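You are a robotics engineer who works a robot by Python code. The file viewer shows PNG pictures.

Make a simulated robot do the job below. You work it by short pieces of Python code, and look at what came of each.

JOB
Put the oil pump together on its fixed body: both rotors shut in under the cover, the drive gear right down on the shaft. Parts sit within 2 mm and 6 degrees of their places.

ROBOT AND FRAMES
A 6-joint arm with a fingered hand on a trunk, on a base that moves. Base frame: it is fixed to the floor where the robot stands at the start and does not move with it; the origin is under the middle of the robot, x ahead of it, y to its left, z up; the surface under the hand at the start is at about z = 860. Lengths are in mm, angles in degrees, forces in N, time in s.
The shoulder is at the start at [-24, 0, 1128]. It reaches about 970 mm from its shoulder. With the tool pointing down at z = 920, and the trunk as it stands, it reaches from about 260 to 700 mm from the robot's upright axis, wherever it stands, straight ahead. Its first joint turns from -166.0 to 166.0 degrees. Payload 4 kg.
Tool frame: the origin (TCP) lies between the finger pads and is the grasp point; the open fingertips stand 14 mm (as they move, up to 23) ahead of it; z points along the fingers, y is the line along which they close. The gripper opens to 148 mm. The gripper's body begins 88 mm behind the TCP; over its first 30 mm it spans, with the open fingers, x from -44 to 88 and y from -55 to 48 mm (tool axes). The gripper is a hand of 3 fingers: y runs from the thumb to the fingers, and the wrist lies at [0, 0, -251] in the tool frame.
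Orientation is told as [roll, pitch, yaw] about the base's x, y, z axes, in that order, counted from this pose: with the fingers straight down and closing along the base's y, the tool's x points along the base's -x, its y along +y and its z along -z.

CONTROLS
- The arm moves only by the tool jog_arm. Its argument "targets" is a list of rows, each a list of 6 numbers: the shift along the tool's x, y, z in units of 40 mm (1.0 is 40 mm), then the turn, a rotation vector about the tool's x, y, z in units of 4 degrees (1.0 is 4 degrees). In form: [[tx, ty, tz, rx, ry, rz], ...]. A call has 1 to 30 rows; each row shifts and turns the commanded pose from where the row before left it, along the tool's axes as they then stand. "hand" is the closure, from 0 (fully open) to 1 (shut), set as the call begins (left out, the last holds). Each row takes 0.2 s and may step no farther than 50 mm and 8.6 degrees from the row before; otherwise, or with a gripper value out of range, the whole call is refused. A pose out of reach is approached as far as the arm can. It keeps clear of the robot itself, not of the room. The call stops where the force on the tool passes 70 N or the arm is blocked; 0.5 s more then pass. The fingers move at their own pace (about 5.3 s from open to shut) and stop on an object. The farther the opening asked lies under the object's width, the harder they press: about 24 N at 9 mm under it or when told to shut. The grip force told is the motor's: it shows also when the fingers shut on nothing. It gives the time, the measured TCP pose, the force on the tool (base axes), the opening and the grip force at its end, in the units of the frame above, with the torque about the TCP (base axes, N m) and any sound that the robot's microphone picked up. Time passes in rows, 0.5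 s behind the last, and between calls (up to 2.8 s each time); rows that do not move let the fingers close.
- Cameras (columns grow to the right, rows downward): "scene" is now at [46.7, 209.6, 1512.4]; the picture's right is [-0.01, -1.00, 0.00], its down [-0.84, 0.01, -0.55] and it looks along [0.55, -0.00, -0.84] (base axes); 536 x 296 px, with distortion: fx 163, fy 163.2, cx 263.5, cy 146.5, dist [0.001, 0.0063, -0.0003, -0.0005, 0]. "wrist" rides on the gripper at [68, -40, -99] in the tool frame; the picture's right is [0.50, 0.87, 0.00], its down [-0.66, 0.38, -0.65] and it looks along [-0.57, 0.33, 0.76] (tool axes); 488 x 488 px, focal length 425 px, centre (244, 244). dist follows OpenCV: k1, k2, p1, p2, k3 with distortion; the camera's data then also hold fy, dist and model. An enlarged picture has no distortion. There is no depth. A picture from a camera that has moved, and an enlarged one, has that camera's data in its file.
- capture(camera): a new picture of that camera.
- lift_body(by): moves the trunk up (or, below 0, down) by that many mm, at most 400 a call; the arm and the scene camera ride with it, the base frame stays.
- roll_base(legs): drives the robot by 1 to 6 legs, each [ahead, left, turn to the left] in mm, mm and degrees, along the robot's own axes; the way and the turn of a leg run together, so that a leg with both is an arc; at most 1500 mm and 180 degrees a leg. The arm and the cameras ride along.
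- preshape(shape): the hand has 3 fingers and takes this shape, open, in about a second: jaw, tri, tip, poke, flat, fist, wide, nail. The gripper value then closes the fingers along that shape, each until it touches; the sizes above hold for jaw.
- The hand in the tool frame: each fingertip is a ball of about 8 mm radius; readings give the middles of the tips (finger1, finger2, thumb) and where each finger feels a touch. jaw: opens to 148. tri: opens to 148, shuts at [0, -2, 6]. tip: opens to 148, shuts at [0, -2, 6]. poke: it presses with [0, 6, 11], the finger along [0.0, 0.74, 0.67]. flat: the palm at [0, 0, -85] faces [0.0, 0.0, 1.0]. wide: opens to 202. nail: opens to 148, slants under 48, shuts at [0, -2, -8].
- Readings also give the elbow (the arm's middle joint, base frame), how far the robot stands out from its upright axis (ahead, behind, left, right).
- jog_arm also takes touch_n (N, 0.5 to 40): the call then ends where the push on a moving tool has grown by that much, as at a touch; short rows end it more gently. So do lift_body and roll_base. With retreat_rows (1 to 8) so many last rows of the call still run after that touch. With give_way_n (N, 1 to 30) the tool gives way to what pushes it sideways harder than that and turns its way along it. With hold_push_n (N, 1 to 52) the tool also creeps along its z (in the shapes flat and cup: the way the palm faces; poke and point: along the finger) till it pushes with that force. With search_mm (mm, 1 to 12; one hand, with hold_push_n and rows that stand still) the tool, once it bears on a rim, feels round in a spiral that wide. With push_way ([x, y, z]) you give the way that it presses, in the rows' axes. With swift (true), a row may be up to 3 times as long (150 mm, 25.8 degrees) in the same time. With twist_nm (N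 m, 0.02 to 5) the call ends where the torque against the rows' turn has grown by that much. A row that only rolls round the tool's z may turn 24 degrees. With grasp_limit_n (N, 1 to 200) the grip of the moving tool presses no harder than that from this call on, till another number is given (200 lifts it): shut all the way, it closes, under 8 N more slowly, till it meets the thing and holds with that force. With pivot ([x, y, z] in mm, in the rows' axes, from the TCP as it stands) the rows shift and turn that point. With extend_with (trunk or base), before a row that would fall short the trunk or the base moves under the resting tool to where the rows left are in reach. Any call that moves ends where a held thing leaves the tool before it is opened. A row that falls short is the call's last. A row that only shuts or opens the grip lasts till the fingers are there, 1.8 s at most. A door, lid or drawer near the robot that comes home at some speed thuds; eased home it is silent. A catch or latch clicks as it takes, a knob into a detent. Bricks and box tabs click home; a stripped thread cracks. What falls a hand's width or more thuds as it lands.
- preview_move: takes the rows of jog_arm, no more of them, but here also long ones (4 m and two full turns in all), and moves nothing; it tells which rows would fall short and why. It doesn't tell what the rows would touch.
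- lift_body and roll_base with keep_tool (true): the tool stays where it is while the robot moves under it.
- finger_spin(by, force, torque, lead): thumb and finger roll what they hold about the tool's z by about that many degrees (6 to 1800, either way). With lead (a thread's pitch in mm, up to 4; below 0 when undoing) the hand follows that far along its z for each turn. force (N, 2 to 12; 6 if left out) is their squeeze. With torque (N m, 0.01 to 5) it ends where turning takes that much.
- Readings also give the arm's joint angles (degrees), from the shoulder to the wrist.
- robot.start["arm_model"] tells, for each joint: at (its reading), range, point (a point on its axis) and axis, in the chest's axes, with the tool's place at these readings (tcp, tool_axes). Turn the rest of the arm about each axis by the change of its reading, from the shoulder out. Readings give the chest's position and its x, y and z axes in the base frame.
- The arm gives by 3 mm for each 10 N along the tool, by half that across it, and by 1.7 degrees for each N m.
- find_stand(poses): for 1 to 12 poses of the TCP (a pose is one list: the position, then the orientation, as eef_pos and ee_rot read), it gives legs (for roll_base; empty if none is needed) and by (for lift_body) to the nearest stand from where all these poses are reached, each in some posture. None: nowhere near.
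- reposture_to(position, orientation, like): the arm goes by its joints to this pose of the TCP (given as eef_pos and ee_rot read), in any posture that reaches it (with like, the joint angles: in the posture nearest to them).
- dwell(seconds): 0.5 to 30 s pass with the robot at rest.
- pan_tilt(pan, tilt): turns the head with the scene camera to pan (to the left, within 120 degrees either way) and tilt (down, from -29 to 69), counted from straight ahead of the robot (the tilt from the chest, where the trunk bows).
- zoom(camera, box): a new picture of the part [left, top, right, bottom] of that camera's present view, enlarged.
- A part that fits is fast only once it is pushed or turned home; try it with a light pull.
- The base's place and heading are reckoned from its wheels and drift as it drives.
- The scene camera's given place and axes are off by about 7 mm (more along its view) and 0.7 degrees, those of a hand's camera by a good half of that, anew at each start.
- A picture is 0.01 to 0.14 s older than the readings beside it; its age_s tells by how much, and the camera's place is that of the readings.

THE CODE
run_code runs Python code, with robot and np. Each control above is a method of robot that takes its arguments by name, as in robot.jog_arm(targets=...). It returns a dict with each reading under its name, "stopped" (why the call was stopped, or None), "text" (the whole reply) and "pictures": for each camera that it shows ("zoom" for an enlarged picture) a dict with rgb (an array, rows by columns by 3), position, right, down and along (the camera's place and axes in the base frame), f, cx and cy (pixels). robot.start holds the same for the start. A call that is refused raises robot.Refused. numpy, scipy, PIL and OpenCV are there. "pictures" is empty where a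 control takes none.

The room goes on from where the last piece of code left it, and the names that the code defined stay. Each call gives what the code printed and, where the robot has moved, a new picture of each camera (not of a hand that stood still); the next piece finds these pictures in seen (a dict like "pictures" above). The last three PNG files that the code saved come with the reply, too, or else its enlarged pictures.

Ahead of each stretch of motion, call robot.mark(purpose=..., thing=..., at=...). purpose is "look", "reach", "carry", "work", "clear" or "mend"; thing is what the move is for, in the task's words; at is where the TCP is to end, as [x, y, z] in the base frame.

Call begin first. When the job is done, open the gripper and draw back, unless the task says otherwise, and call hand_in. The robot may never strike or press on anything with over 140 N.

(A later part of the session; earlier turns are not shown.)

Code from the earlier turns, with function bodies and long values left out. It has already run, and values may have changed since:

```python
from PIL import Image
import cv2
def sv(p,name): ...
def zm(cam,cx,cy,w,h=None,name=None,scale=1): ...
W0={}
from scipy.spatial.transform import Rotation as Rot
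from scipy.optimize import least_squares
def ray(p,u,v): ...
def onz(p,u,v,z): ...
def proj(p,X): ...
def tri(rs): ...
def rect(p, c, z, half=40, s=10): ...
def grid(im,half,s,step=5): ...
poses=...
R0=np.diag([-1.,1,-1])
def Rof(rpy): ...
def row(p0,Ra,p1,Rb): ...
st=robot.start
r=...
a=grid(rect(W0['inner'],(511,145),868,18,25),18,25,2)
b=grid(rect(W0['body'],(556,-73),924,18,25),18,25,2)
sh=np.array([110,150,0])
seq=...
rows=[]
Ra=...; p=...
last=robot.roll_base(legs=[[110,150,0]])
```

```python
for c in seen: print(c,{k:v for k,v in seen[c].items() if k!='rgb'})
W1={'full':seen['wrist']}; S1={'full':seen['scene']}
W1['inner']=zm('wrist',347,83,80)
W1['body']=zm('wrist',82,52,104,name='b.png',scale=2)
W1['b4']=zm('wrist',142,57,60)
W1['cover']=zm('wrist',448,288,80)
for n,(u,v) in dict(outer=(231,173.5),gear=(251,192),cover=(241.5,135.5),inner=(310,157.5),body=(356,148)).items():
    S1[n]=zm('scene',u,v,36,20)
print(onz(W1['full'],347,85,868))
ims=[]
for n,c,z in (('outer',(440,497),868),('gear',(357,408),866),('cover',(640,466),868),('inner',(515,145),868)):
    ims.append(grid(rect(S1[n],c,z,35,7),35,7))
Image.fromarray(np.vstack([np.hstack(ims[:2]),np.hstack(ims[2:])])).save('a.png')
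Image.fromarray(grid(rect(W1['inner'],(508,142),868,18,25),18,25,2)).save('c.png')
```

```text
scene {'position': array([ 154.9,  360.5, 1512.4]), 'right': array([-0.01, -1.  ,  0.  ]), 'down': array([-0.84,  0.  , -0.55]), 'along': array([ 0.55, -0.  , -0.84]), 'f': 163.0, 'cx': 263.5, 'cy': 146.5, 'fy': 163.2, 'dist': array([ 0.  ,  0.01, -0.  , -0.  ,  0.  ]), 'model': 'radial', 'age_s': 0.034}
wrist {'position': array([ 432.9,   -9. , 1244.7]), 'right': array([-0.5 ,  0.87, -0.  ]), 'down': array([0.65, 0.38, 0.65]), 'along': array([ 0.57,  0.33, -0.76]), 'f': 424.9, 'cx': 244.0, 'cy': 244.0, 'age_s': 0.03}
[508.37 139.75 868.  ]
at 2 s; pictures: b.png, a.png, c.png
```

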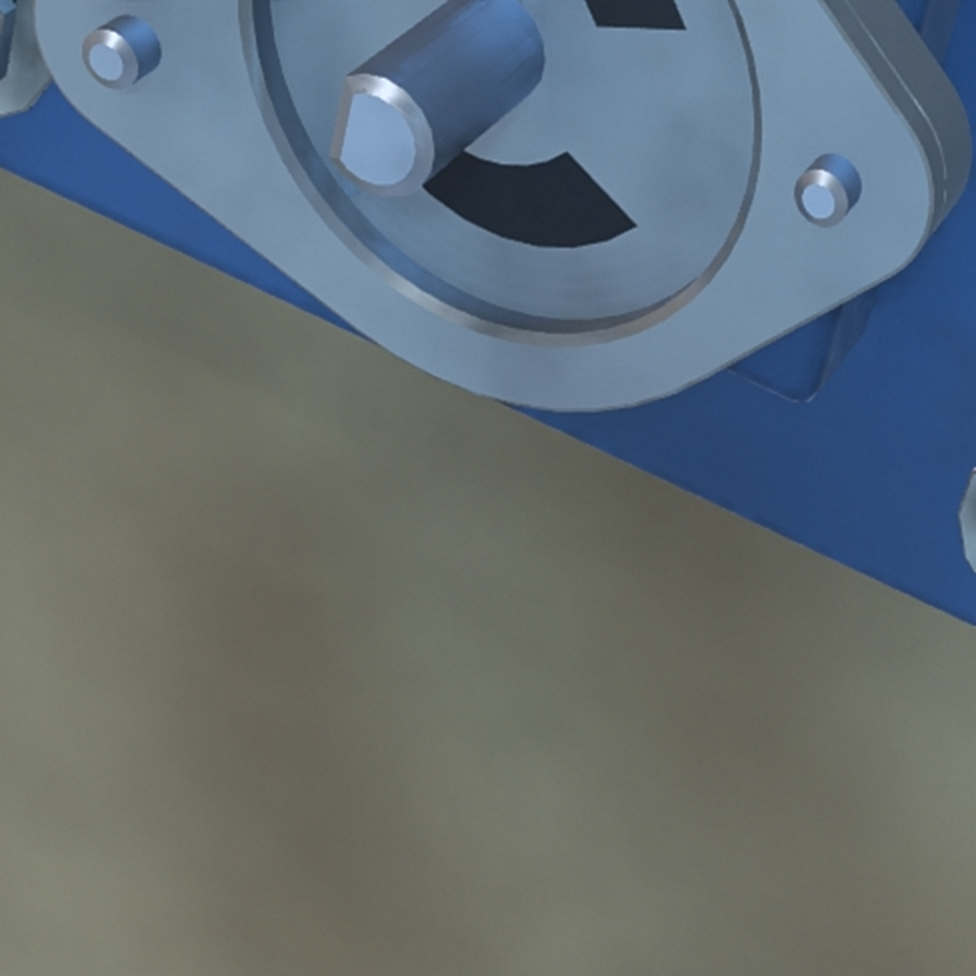

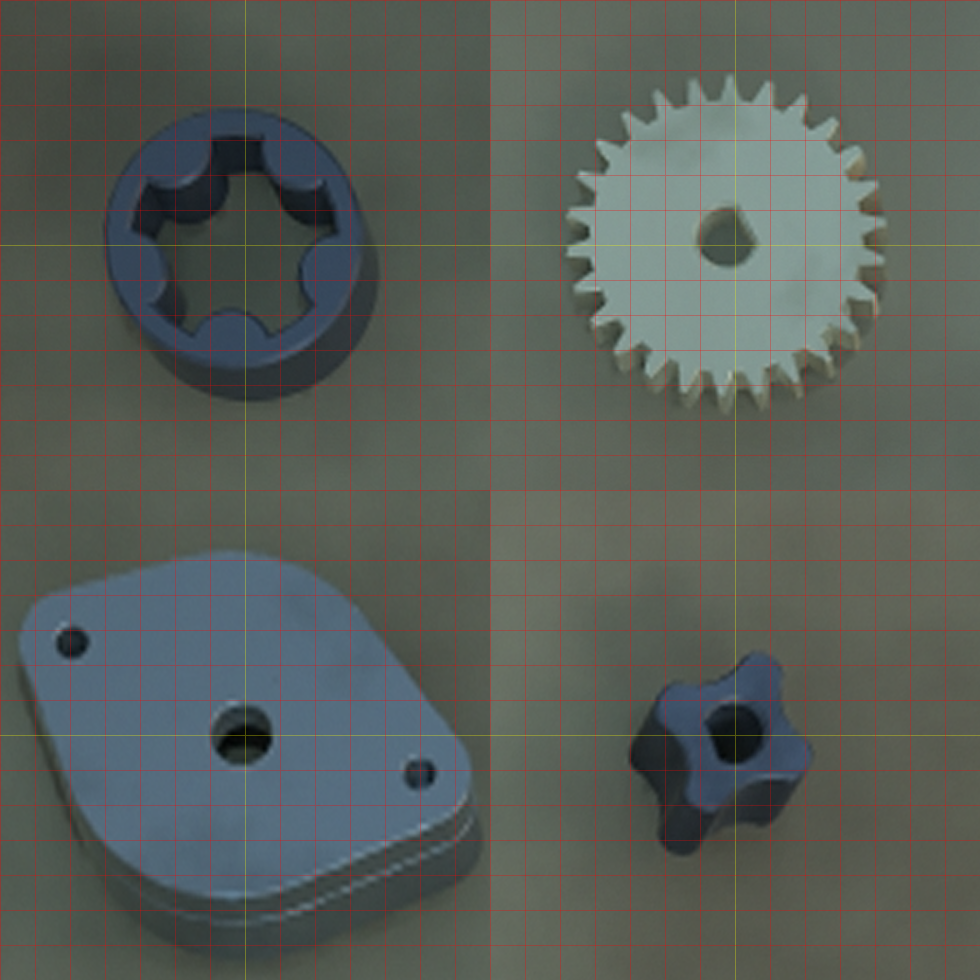

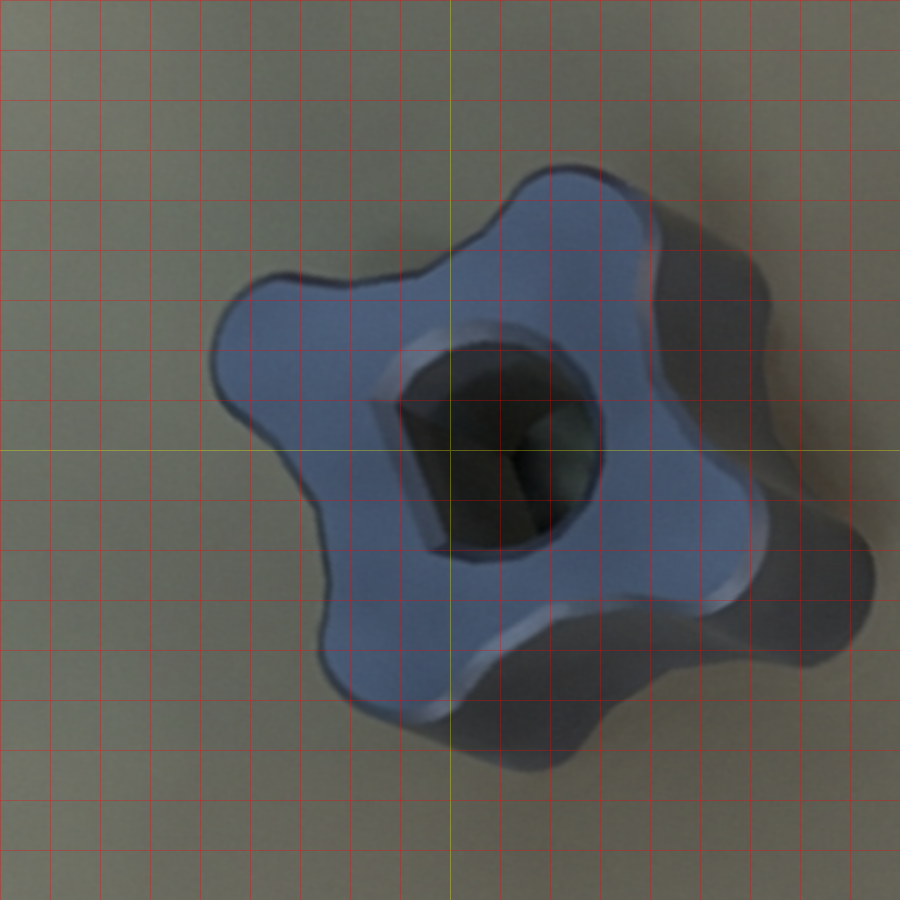

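```python
def r2w(c,z,half,s,j,i): return np.array([c[0]+half-i/s,c[1]+half-j/s,z])
def rayto(p,X):
    o=np.array(p['position'],float);d=X-o;return o,d/np.linalg.norm(d)
print('inner',tri([rayto(W0['inner'],r2w((511,145),868,18,25,446,490)),rayto(W1['inner'],r2w((508,142),868,18,25,397,405))]))
print('dowel R',tri([ray(W1['body'],106/2,61/2),ray(W0['body'],163/2,566/2)]))
print('dowel L',tri([ray(W1['body'],818/2,202/2),ray(W0['body'],821/2,662/2)]))
print('port',tri([ray(W1['body'],638/2,226/2),ray(W0['body'],611/2,627/2)]))
print('port',tri([ray(W1['body'],686/2,29/2),ray(W0['body'],687/2,487/2)]))
print('shaft',tri([ray(W1['body'],375/2,139/2),ray(W0['body'],471/2,721/2)]))
print(onz(W1['inner'],*proj(W1['inner'],r2w((508,142),868,18,25,490,443)),868))

CMD={'p':np.array([502.0,31.5,1146.0]),'R':Rof([0,0,0.1])}
def rows_for(ps,Rs):
    p,Ra=CMD['p'],CMD['R'];rows=[]
    for p1,Rb in zip(ps,Rs):
        rows.append([float(x) for x in row(p,Ra,p1,Rb)]);p,Ra=np.array(p1),Rb
    return rows
def yaw_of(R): return Rot.from_matrix(R@R0).as_euler('xyz',degrees=True)[2]
def plan(ctrl,dyaw=0,n=15,turn=(0,1),tilt=None):
    # bezier from the commanded pose through the control points, eased
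    P=[CMD['p']]+[np.array(c,float) for c in ctrl]
    def bez(t):
        Q=P
        while len(Q)>1: Q=[a*(1-t)+b*t for a,b in zip(Q[:-1],Q[1:])]
        return Q[0]
    ps=[];Rs=[]
    for k in range(1,n+1):
        t=k/n; e=0.35*t+0.65*(3*t*t-2*t**3)
        u=np.clip((t-turn[0])/(turn[1]-turn[0]),0,1); g=0.5*u+0.5*(3*u*u-2*u**3)
        Rt=np.eye(3) if tilt is None else Rot.from_rotvec(np.array(tilt)*g,degrees=True).as_matrix()
        ps.append(bez(e));Rs.append(Rt@Rot.from_euler('z',dyaw*g,degrees=True).as_matrix()@CMD['R'])
    return ps,Rs
LOG=[]
def brief(r):
    for k in ('stopped','eef_pos','ee_rot','contact_force','torque','grip_width','finger_force','fingertips','joint angles'): print(k,r.get(k),end='; ')
    print()
def go(ps,Rs,extra=0,**kw):
    global last
    rows=rows_for(ps,Rs)+[[0]*6]*extra
    last=robot.jog_arm(targets=rows,**kw)
    if len(ps): CMD['p'],CMD['R']=np.array(ps[-1]),Rs[-1]
    LOG.append((CMD['p'].copy(),CMD['R'].copy(),{k:v for k,v in last.items() if k!='pictures'}))
    print(last['text']);print('CMD',CMD['p'],yaw_of(CMD['R']))
    return last
def check(ps,Rs):
    rows=np.array(rows_for(ps,Rs))
    print('max step',np.linalg.norm(rows[:,:3],axis=1).max()*40,np.linalg.norm(rows[:,3:],axis=1).max()*4)
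    print(robot.preview_move(targets=rows.tolist())['text'])
ps,Rs=plan([[507,135,1050],[507,142,920]],25,n=19,turn=(0,.85))
check(ps,Rs)
```

```text
inner (array([509.19, 143.92, 869.18]), [np.float64(0.4634890383800274), np.float64(0.4634890383799756)])
dowel R (array([564.4 , -97.91, 909.31]), [np.float64(0.062239985638773115), np.float64(0.06223998563866316)])
dowel L (array([546.86, -48.43, 909.06]), [np.float64(0.23150403164190186), np.float64(0.23150403164189223)])
port (array([559.44, -61.55, 898.23]), [np.float64(0.15378222168073452), np.float64(0.15378222168050495)])
port (array([544.01, -62.58, 898.24]), [np.float64(0.1540377956101292), np.float64(0.1540377956100347)])
shaft (array([552.39, -75.06, 928.29]), [np.float64(0.06683758611045845), np.float64(0.0668375861104822)])
[508.29 140.39 868.  ]
max step 17.535071369870586 1.9302847235437963
every row is in reach
fingertips at the last pose, as now bent (base frame): [[425.0, 150.0, 914.0], [554.0, 210.0, 914.0], [541.0, 68.0, 914.0]]
at 2 s; pictures: scene, wrist
```

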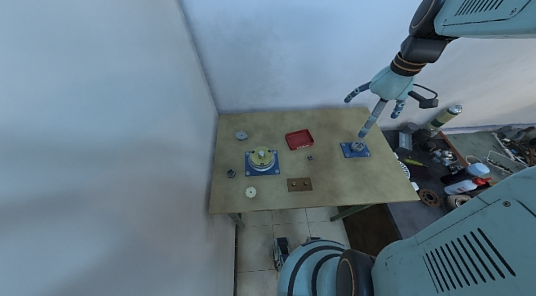

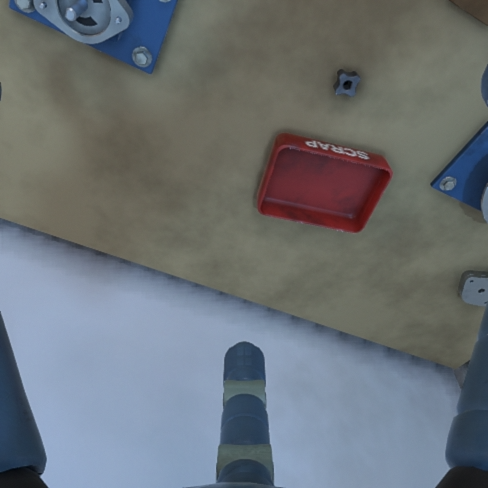

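```python
robot.mark(purpose='reach',thing='inner rotor',at=[507,142,875])
ps,Rs=plan([[507,138,1050],[507,142,912]],25,n=20,turn=(0,.85))
go(ps,Rs,hand=0.74)
W2={'full':robot.capture(camera='wrist')['pictures']['wrist']}
print({k:v for k,v in W2['full'].items() if k!='rgb'})
u,v=proj(W2['full'],[508,140.3,866])
W2['inner']=zm('wrist',u,v,110,name='a.png',scale=2)
W2['mid']=zm('wrist',244,260,300,name='b.png',scale=2)
```

```text
time: 6.7
eef_pos: [506.8, 143.4, 911.7]
ee_rot: [0.0, 0.3, 24.8]
contact_force: [0.1, 0.2, 0.2]
torque: [-0.01, -0.01, 0.01]
grip_width: 38.5
finger_force: 0.2
shape: jaw
fingertips: [[22.7, 12.6, 5.8], [-23.7, 12.5, 5.9], [-0.1, -27.0, 6.6]]
joint angles: [1.0, 20.9, 0.0, 120.4, 0.2, 31.5, -116.0]
elbow: [295.6, 149.6, 1439.8]
joints allow a turn about the tool's z of: [290.0, -50.0]
trunk travel left (down, up): [-277.0, 40.0]
robot x, y, heading: [110.0, 152.1, 0.1]
stands out: [449.0, 276.0, 335.0, 260.0]
chest position: [54.8, 151.2, 1130.7]
chest axes: [[0.9915, 0.0001, -0.1302], [-0.0001, 1.0, -0.0001], [0.1302, 0.0001, 0.9915]]
head pan, tilt: [-0.3, 56.9]
CMD [507. 142. 912.] 25.1
{'position': array([ 461.8,   77.4, 1011.5]), 'right': array([-0.82,  0.57,  0.  ]), 'down': array([0.44, 0.62, 0.65]), 'along': array([ 0.37,  0.53, -0.76]), 'f': 424.9, 'cx': 244.0, 'cy': 244.0, 'age_s': 0.026}
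at 7 s; pictures: scene, wrist, a.png, b.png
```

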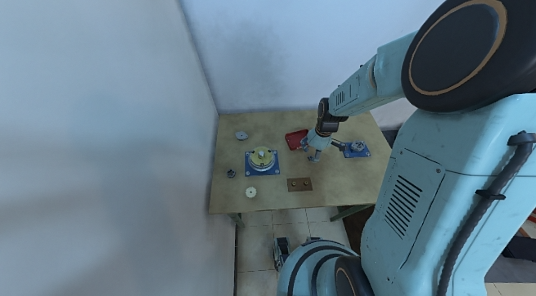

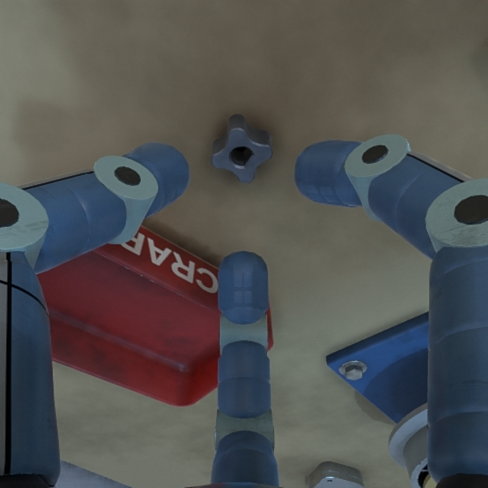

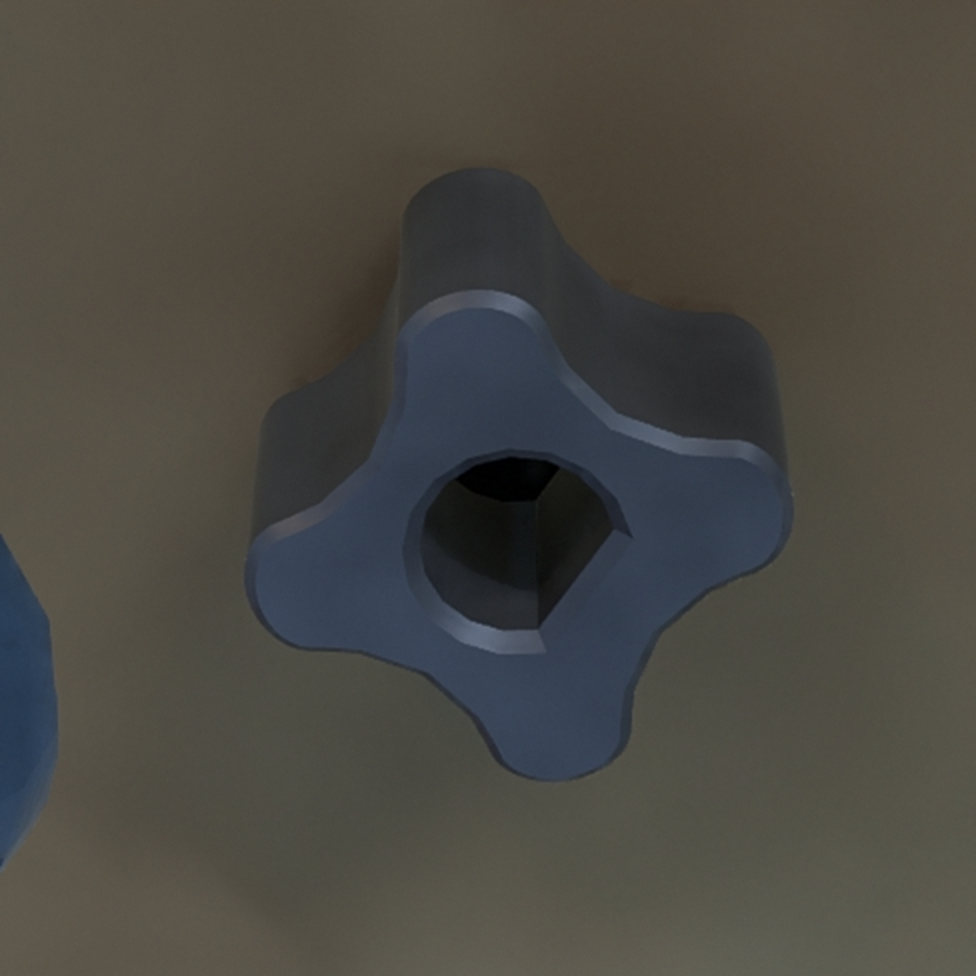

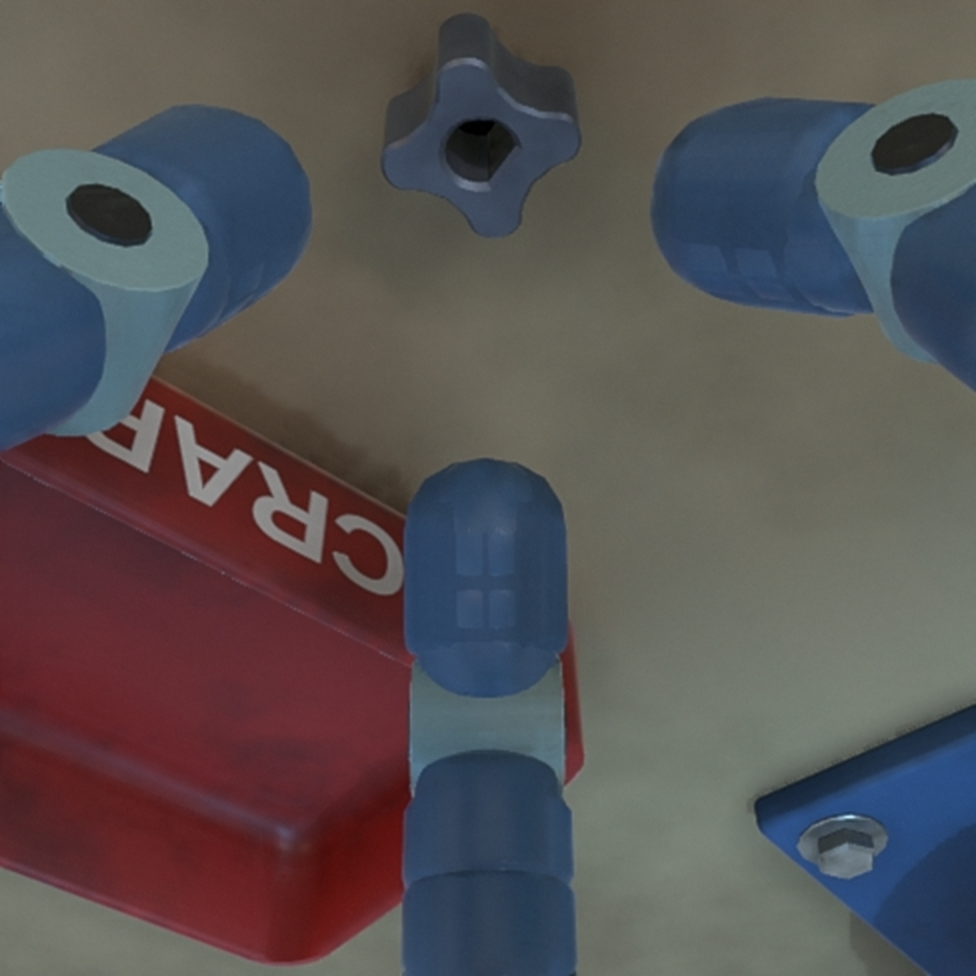

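```python
np.set_printoptions(precision=3,suppress=True,linewidth=150)
def camR(p): return np.stack([p['right'],p['down'],p['along']],1)
for p,r in ((W0['full'],robot.start),(W2['full'],last)):
    Rt=Rof(r['ee_rot']);print(Rt.T@(p['position']-np.array(r['eef_pos'])),(Rt.T@camR(p)).T.round(4).tolist())
# nominal camera in the tool frame
a=np.radians(40.8);h=np.array([-np.cos(np.radians(30)),np.sin(np.radians(30)),0]);ez=np.array([0,0,1.])
al=h*np.sin(a)+ez*np.cos(a);dn=h*np.cos(a)-ez*np.sin(a);rt=np.cross(dn,al)
CT=np.array([68.4,-39.5,-99.3]);CR=np.stack([rt,dn,al],1);print(CR.T)
def withpose(p,pos,R):
    q=dict(p);q['position']=np.array(pos,float);q['right'],q['down'],q['along']=R[:,0],R[:,1],R[:,2];return q
def intool(p): return withpose(p,CT,CR)
def ball(p,c,r,n=60):
    d=np.array(c)-p['position'];L=np.linalg.norm(d);d/=L
    e1=np.cross(d,[0,0,1.]);e1/=np.linalg.norm(e1);e2=np.cross(d,e1)
    t=np.linspace(0,2*np.pi,n,endpoint=False)[:,None];rr=r*L/np.sqrt(L*L-r*r)
    return np.array(c)+rr*(np.cos(t)*e1+np.sin(t)*e2)
def draw(p,curves,name=None,scale=2,gain=1.5,dots=True):
    im=cv2.resize(np.clip(p['rgb'].astype(float)*gain,0,255).astype(np.uint8),None,fx=scale,fy=scale,interpolation=cv2.INTER_CUBIC)
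    cols=[(255,60,60),(60,255,60),(255,255,0),(255,0,255),(0,255,255),(255,150,0)]
    for k,C in enumerate(curves):
        uv=(proj(p,np.atleast_2d(C))+.5)*scale-.5
        for q in uv: cv2.circle(im,(int(round(q[0]*16)),int(round(q[1]*16))),18,cols[k%6],-1,cv2.LINE_AA,4)
    if name: Image.fromarray(im).save(name)
    return im
pt=intool(W2['mid'])
draw(pt,[ball(pt,c,8) for c in last['fingertips']],'b.png')
def zp(u,v,s=2): return (u+.5)/s-.5,(v+.5)/s-.5
print('corner',tri([rayto(W0['inner'],r2w((511,145),868,18,25,446,490)),rayto(W1['inner'],r2w((508,142),868,18,25,397,405)),ray(W2['inner'],*zp(538,628))]))
Image.fromarray(grid(rect(W2['inner'],(508,141),870,18,25),18,25,2)).save('c.png')
zm('scene',322,145,60,40,name='a.png',scale=2)
```

```text
[ 68.467 -38.655 -99.633] [[0.4994, 0.8664, -0.0004], [-0.6555, 0.3775, -0.6542], [-0.5666, 0.3268, 0.7564]]
[ 69.055 -41.038 -99.44 ] [[0.5024, 0.8646, -0.0001], [-0.6533, 0.3797, -0.6551], [-0.5664, 0.3291, 0.7555]]
[[ 0.5    0.866 -0.   ]
 [-0.656  0.378 -0.653]
 [-0.566  0.327  0.757]]
corner (array([509.475, 144.979, 868.267]), [np.float64(0.1852646878772454), np.float64(0.9565254262913424), np.float64(0.9158264100194807)])
at 7 s; pictures: b.png, c.png, a.png
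```

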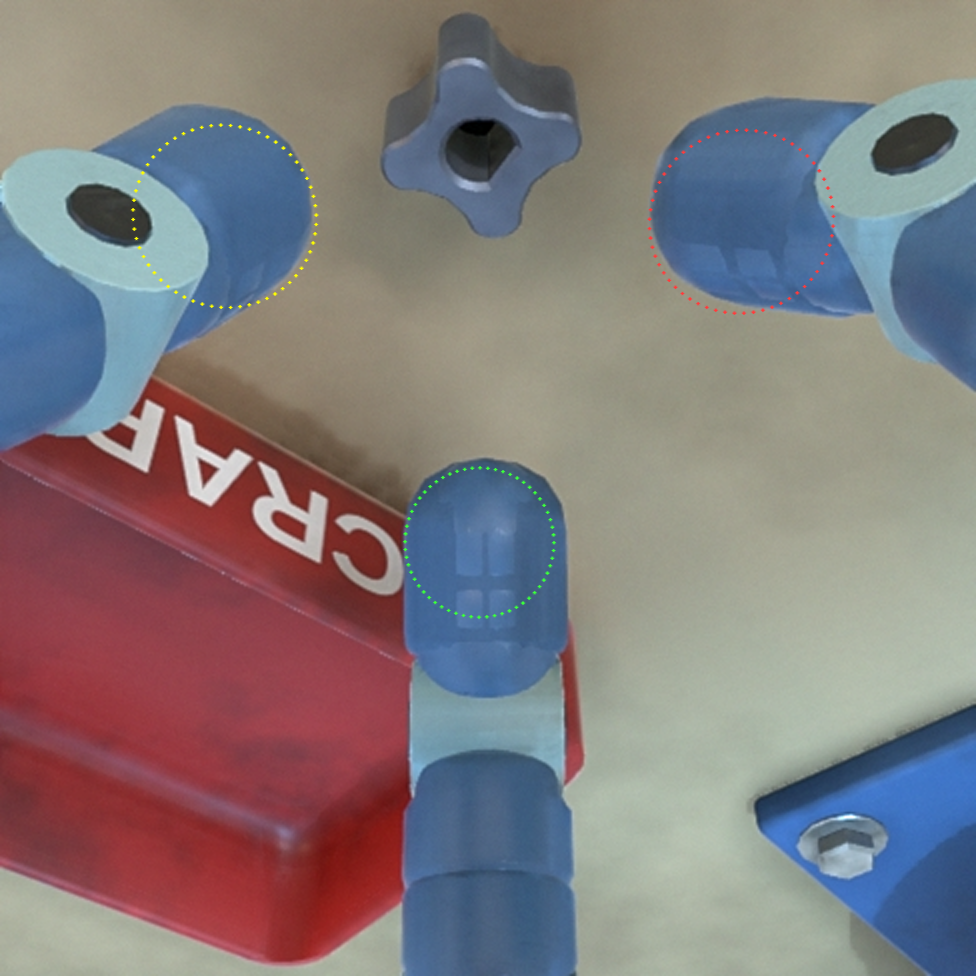

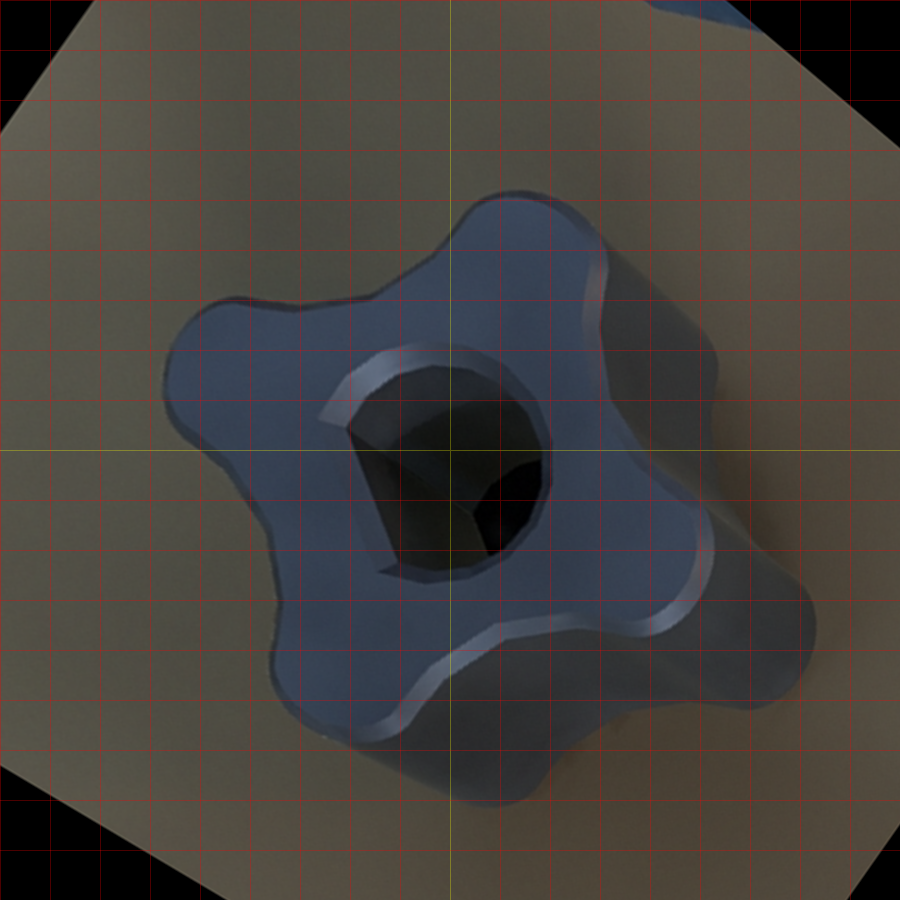

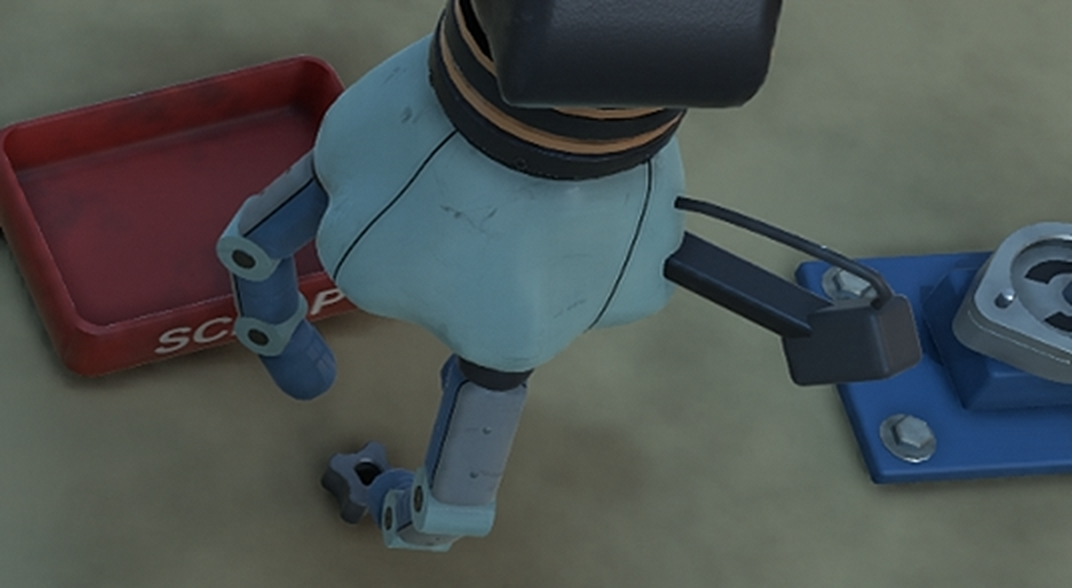

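```python
from scipy import ndimage as ndi
def cs(a): return np.array([np.cos(np.radians(a)),np.sin(np.radians(a))])
def Rz(a): return Rot.from_euler('z',a,degrees=True).as_matrix()
def gerotor(Rp,e,rp,n=240):
    # inner profile, valley on +x
    t=np.linspace(0,2*np.pi,n,endpoint=False)
    z=Rp*np.exp(1j*t)-e*np.exp(5j*t); nn=Rp*np.exp(1j*t)-5*e*np.exp(5j*t); nn/=abs(nn)
    w=z-rp*nn
    return np.c_[w.real,w.imag],np.c_[nn.real,nn.imag]
def circ(c,r,n=72,a0=0,a1=360):
    t=np.radians(np.linspace(a0,a1,n,endpoint=False));N=np.c_[np.cos(t),np.sin(t)]
    return np.array(c)[:2]+r*N,N
def seg(a,b,n=12):
    a,b=np.array(a,float),np.array(b,float);t=np.linspace(.08,.92,n)[:,None];d=(b-a)/np.linalg.norm(b-a)
    return a+(b-a)*t,np.tile([d[1],-d[0]],(n,1))
def up(PN,z): 
    P,N=PN; return np.c_[P,np.full(len(P),z)],np.c_[N,np.zeros(len(P))]
def edges(p,X,N,w,sig=0.9):
    uv=proj(p,X);T=np.cross([0,0,1.],N);tv=proj(p,X+0.01*T)-uv;tv/=np.linalg.norm(tv,axis=1)[:,None];nv=np.c_[tv[:,1],-tv[:,0]]
    if '_s' not in p: p['_s']=ndi.gaussian_filter(p['rgb'].astype(float),(sig,sig,0))
    s=np.arange(-w,w+.01,.25);prof=0
    for k in (-2,-1,0,1,2):
        Q=uv[:,None]+s[None,:,None]*nv[:,None]+k*tv[:,None]
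        prof=prof+np.stack([ndi.map_coordinates(p['_s'][...,c],[Q[...,1],Q[...,0]],order=1,mode='nearest') for c in range(3)],-1)/5
    g=np.linalg.norm(ndi.gaussian_filter1d(prof,2,axis=1,order=1),axis=2)*4
    k=(g*np.exp(-.5*(s/(w*.9))**2)).argmax(1)
    for _ in range(3):
        kk=np.clip(k[:,None]+np.array([-1,0,1]),0,len(s)-1);k=kk[np.arange(len(k)),np.take_along_axis(g,kk,1).argmax(1)]
    st=g[np.arange(len(k)),k];H,W=p['rgb'].shape[:2]
    ok=(k>0)&(k<len(s)-1)&(uv[:,0]>3)&(uv[:,1]>3)&(uv[:,0]<W-4)&(uv[:,1]<H-4)&(st>1.2)
    return uv+s[k,None]*nv,nv,ok*np.clip(st/4,0,1)
def efit(model,x0,ws=(10,6,4,3,2),prior=None,verbose=True):
    # model(x,xv)-> list of (pic,X,N); xv fixes what is visible
    x=np.array(x0,float)
    for w in ws:
        xv=x.copy();obs=[edges(p,X,N,w) for p,X,N in model(x,xv)]
        def res(x):
            r=[((proj(p,X)-o[0])*o[1]).sum(1)*o[2] for (p,X,N),o in zip(model(x,xv),obs)]
            if prior: r.append(np.array(prior(x),float))
            return np.concatenate(r)
        so=least_squares(lambda d:res(xv+d),np.zeros(len(x)),loss='cauchy',f_scale=max(.5,w/5));x=xv+so.x
    r=so.fun[so.fun!=0];sd=np.sqrt(np.diag(np.linalg.pinv(so.jac.T@so.jac)))*0.5
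    if verbose: print('fit',x,'\n sd',sd,'med',np.median(abs(r)).round(2),'n',len(r))
    return x
def place(XN,pos,R): return XN[0]@R.T+pos,XN[1]@R.T
def facing(p,XN):
    d=p['position']-XN[0];d/=np.linalg.norm(d,axis=1)[:,None];return (d*XN[1]).sum(1)
def sel(XN,m): return XN[0][m],XN[1][m]
def dhole(r,f,a,z):
    h=np.degrees(np.arccos(f/r));A=circ((0,0),r,40,a+h+4,a+360-h);B=seg(r*cs(a-h),r*cs(a+h),20)
    return up((np.vstack([A[0],B[0]]),np.vstack([A[1],B[1]])),z)
def inner_curves(sh):
    Rp,e,rp,c,rh,fl,af,ch,H=sh
    return [up(gerotor(Rp,e,rp+c),0),up(gerotor(Rp,e,rp),-c),dhole(rh+ch,fl+ch,af,0),dhole(rh,fl,af,-ch),up(gerotor(Rp,e,rp),-H)]
p=W2['inner']
def m_in(x,xv):
    f=lambda x:[place(c,[x[0],x[1],870],Rz(x[2])) for c in inner_curves(x[3:])]
    C,V=f(x),f(xv);C[4]=sel(C[4],facing(p,V[4])>.15)
    return [(p,)+c for c in C]
x=efit(m_in,[507.45,141.5,115,14.7,2.1,5.3,.5,4.2,3.2,-4,.6,12],ws=(5,4,3,2,2))
INNER=x[3:].copy();xin2=x[:3].copy()
draw(p,[c[1] for c in m_in(x,x)],'a.png')
P,_=gerotor(*INNER[:3],n=720)
def fr(off,ang,P=P):
    d=cs(ang);Q=P+off;al=Q@d;pe=Q@np.array([-d[1],d[0]]);m=abs(pe)<8
    return (al[m]+np.sqrt(64-pe[m]**2)).max()
for o in (0,1,2,2.25,2.5,3): print(o,fr(np.array([o,0]),0),fr(np.array([o,0]),120))
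```

```text
code12:51: RuntimeWarning: invalid value encountered in arccos
  h=np.degrees(np.arccos(f/r));A=circ((0,0),r,40,a+h+4,a+360-h);B=seg(r*cs(a-h),r*cs(a+h),20)
fit [507.526 141.715 111.178  15.977   2.119   6.33    0.517   4.094   2.977  -0.147   0.73   12.289] 
 sd [0.004 0.004 0.024 0.039 0.007 0.032 0.005 0.008 0.01  0.365 0.01  0.02 ] med 0.24 n 684
0 15.628962701545511 19.317222834794123
1 16.62896270154551 18.938186897798126
2 17.62896270154551 18.493340476180705
2.25 17.87896270154551 18.37218196338234
2.5 18.12896270154551 18.246946678905655
3 18.62896270154551 17.984255652212532
at 7 s; pictures: a.png
```

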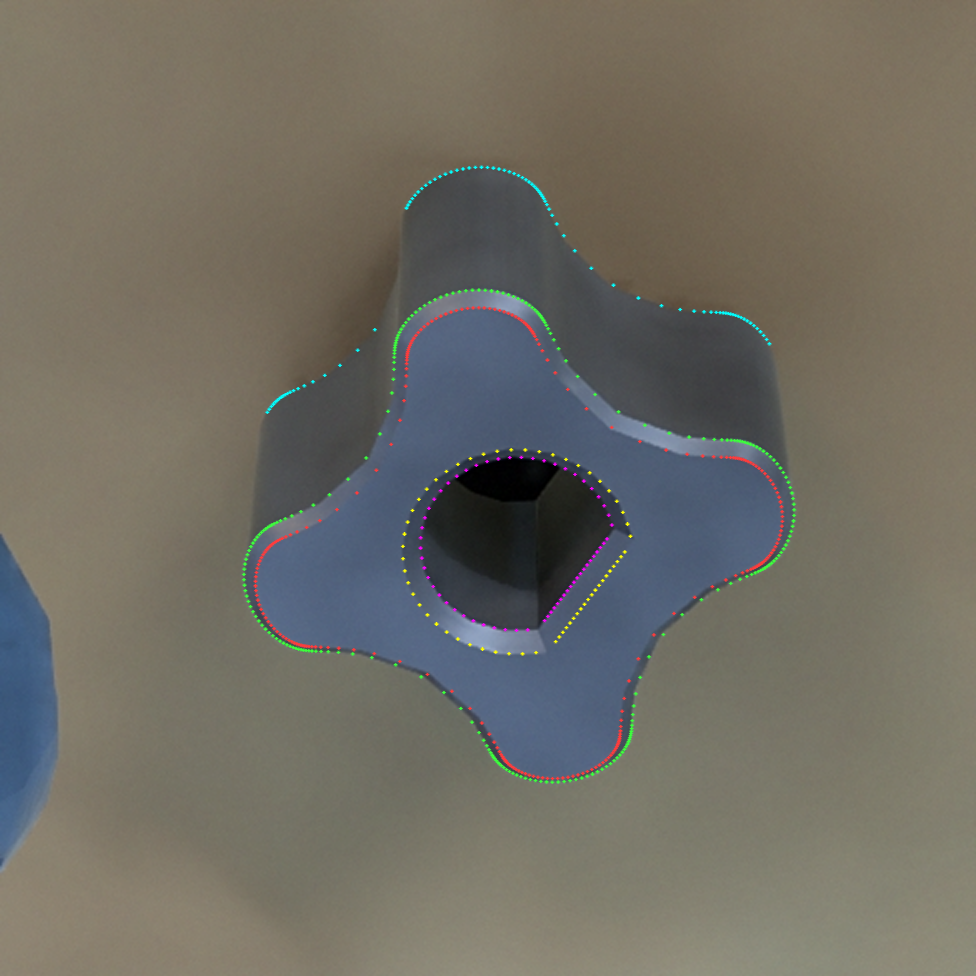

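```python
robot.mark(purpose='reach',thing='inner rotor',at=[506.6,144.4,874])
ps,Rs=plan([[506.6,144.4,900],[506.6,144.4,877]],-3.9,n=9,turn=(0,.7))
n0=len(ps)
for k in range(1,15): ps.append(np.array([506.6,144.4,877-.6*k]));Rs.append(Rs[-1])
go(ps,Rs,hand=0.785,touch_n=2.5)
def wrist(): return robot.capture(camera='wrist')['pictures']['wrist']
W3={'full':wrist()};print(W3['full']['position'])
u,v=proj(W3['full'],[507.5,141.7,866])
W3['inner']=zm('wrist',u,v,130,name='a.png',scale=2)
```

```text
time: 10.5
eef_pos: [505.7, 145.4, 875.2]
ee_rot: [-0.1, -0.2, 21.4]
contact_force: [0.1, 0.1, -0.3]
torque: [0.0, 0.0, -0.01]
grip_width: 30.5
finger_force: 0.1
shape: jaw
fingertips: [[20.0, 12.1, 6.0], [-20.5, 12.0, 6.2], [0.1, -24.2, 5.9]]
touch: [[17.6, 12.1, 15.2], -, -]
joint angles: [0.8, 25.7, 0.0, 120.8, 0.1, 25.9, -112.3]
elbow: [320.4, 146.3, 1420.1]
joints allow a turn about the tool's z of: [280.0, -60.0]
trunk travel left (down, up): [-277.0, 40.0]
robot x, y, heading: [110.0, 152.1, 0.1]
stands out: [449.0, 276.0, 335.0, 260.0]
chest position: [54.7, 151.1, 1130.7]
chest axes: [[0.9915, 0.0001, -0.1302], [-0.0001, 1.0, 0.0], [0.1302, 0.0, 0.9915]]
head pan, tilt: [-0.3, 56.9]
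stopped in row 16: the force on the tool changed by as much as was asked; the commanded pose now lies on the row's line, as far along as the tool got
CMD [506.6 144.4 868.6] 21.200000000000003
[457.3  83.  974.5]
at 10 s; pictures: scene, wrist, a.png
```

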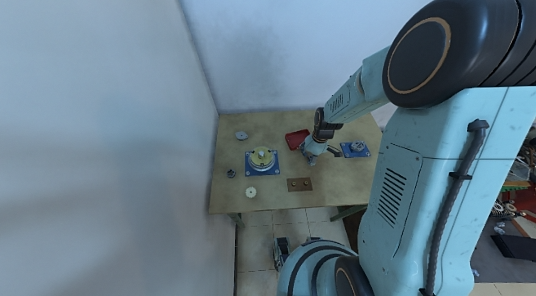

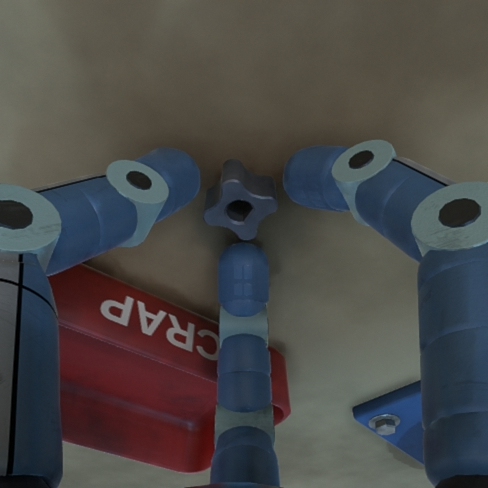

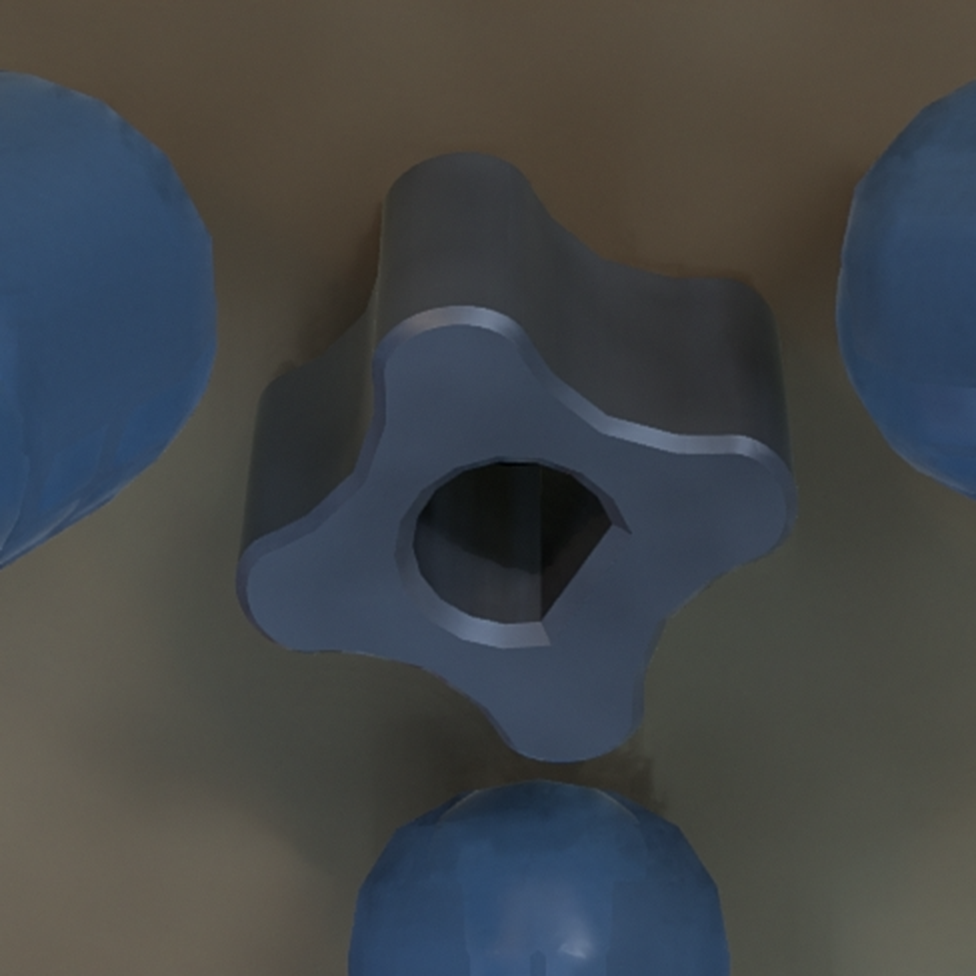

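```python
CMD['p'][2]=874.5
FL=np.diag([-1.,1,-1])   # 'hand frame': tool frame flipped so that z is up (equals base axes at yaw 0)
def inhand(p): return withpose(p,FL@CT,FL@CR)
def Rpose(x): return Rot.from_rotvec([x[4],x[5],0],degrees=True).as_matrix()@Rz(x[3])
def fit_inner(p,x0,name=None,bottom=True,ws=(12,8,5,3,2,2),prior=None):
    cur=inner_curves(INNER)
    def m(x,xv):
        f=lambda x:[place(c,x[:3],Rpose(x)) for c in cur]
        C,V=f(x),f(xv);C[4]=sel(C[4],facing(p,V[4])>.2);C[1]=sel(C[1],facing(p,V[1])>-.3);C[3]=sel(C[3],facing(p,V[3])<.3)
        return [(p,)+c for c in (C if bottom else C[:4])]
    x=efit(m,x0,ws=ws,prior=prior)
    if name: draw(p,[c[1] for c in m(x,x)],name)
    return x
p=inhand(W3['inner'])
c=onz(p,*zp(517,552),-4.5)
x3=fit_inner(p,list(c)+[90,0,0],'a.png')
p2=inhand(W2['inner'])
x2=fit_inner(p2,list(onz(p2,*zp(519,551),-42))+[86,0,0])
for z in (-2,-2.6,-3.5): 
    o,d=rayto(p,x3[:3]);print(o+d*(z-o[2])/d[2])
W3['mid']=zm('wrist',244,240,260)
pt=intool(W3['mid'])
draw(pt,[ball(pt,[*(23.7*cs(a)),6],8.5) for a in (30,150,270)],'b.png');
```

```text
fit [-0.622 -1.883 -5.29  89.657 -0.092 -0.04 ] 
 sd [0.022 0.013 0.039 0.031 0.047 0.041] med 0.25 n 556
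fit [  0.677  -0.641 -42.049  86.139  -0.299  -0.357] 
 sd [0.018 0.011 0.04  0.026 0.047 0.04 ] med 0.03 n 579
[-2.754 -3.066 -2.   ]
[-2.365 -2.85  -2.6  ]
[-1.782 -2.527 -3.5  ]
at 10 s; pictures: a.png, b.png
```

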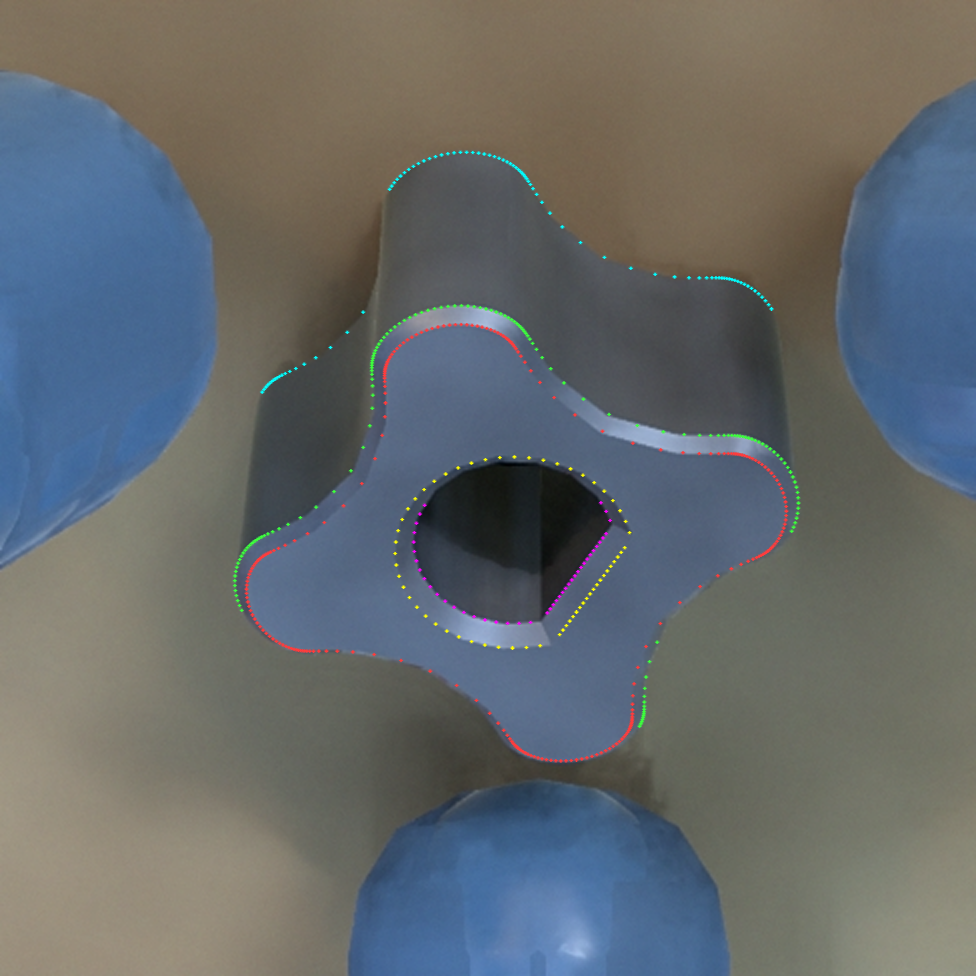

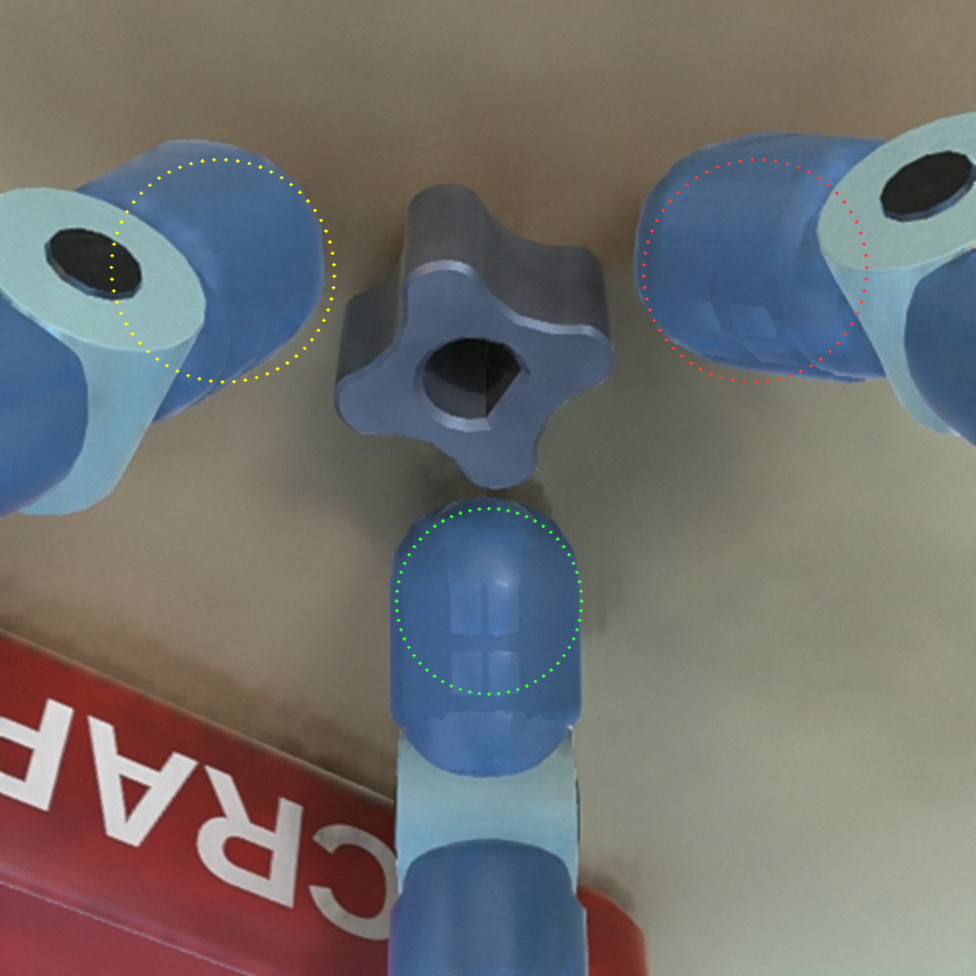

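```python
tgt=CMD['p']+Rz(21.2)@np.array([-1.0,0.7,1.0])
robot.mark(purpose='reach',thing='inner rotor',at=tgt.tolist())
go([tgt],[CMD['R']],extra=4,hand=1.0,grasp_limit_n=15)
W4={'full':wrist()}
W4['inner']=zm('wrist',239,203,130)
p=inhand(W4['inner'])
x4=fit_inner(p,x3+[1,-.7,-1,0,0,0],'a.png',ws=(20,12,8,5,3,2,2))
```

```text
time: 11.9
eef_pos: [505.3, 146.0, 876.9]
ee_rot: [-0.1, -0.2, 21.4]
contact_force: [0.1, -0.7, 0.6]
mean force: [-0.08, 0.22, 0.31]
torque: [0.0, -0.01, 0.02]
grip_width: 16.0
finger_force: 14.9
shape: jaw
fingertips: [[12.9, 8.1, 4.8], [-13.5, 6.5, 6.1], [-0.8, -16.2, 5.9]]
touch: [[9.7, 4.8, 5.0], [-9.2, 4.9, 5.8], [0.0, -10.9, 5.8]]
joint angles: [0.8, 25.4, 0.0, 121.2, 0.1, 25.8, -112.3]
elbow: [316.5, 147.2, 1421.1]
joints allow a turn about the tool's z of: [280.0, -60.0]
trunk travel left (down, up): [-277.0, 40.0]
robot x, y, heading: [110.0, 152.1, 0.1]
stands out: [447.0, 276.0, 335.0, 260.0]
chest position: [54.7, 151.1, 1130.7]
chest axes: [[0.9915, 0.0001, -0.1302], [-0.0001, 1.0, 0.0], [0.1302, 0.0, 0.9915]]
head pan, tilt: [-0.3, 56.9]
CMD [505.415 144.691 875.5  ] 21.200000000000003
fit [ 1.312 -2.571 -5.315 89.325  0.969  0.705] 
 sd [0.032 0.018 0.054 0.055 0.077 0.052] med 0.25 n 376
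at 12 s; pictures: scene, wrist, a.png
```

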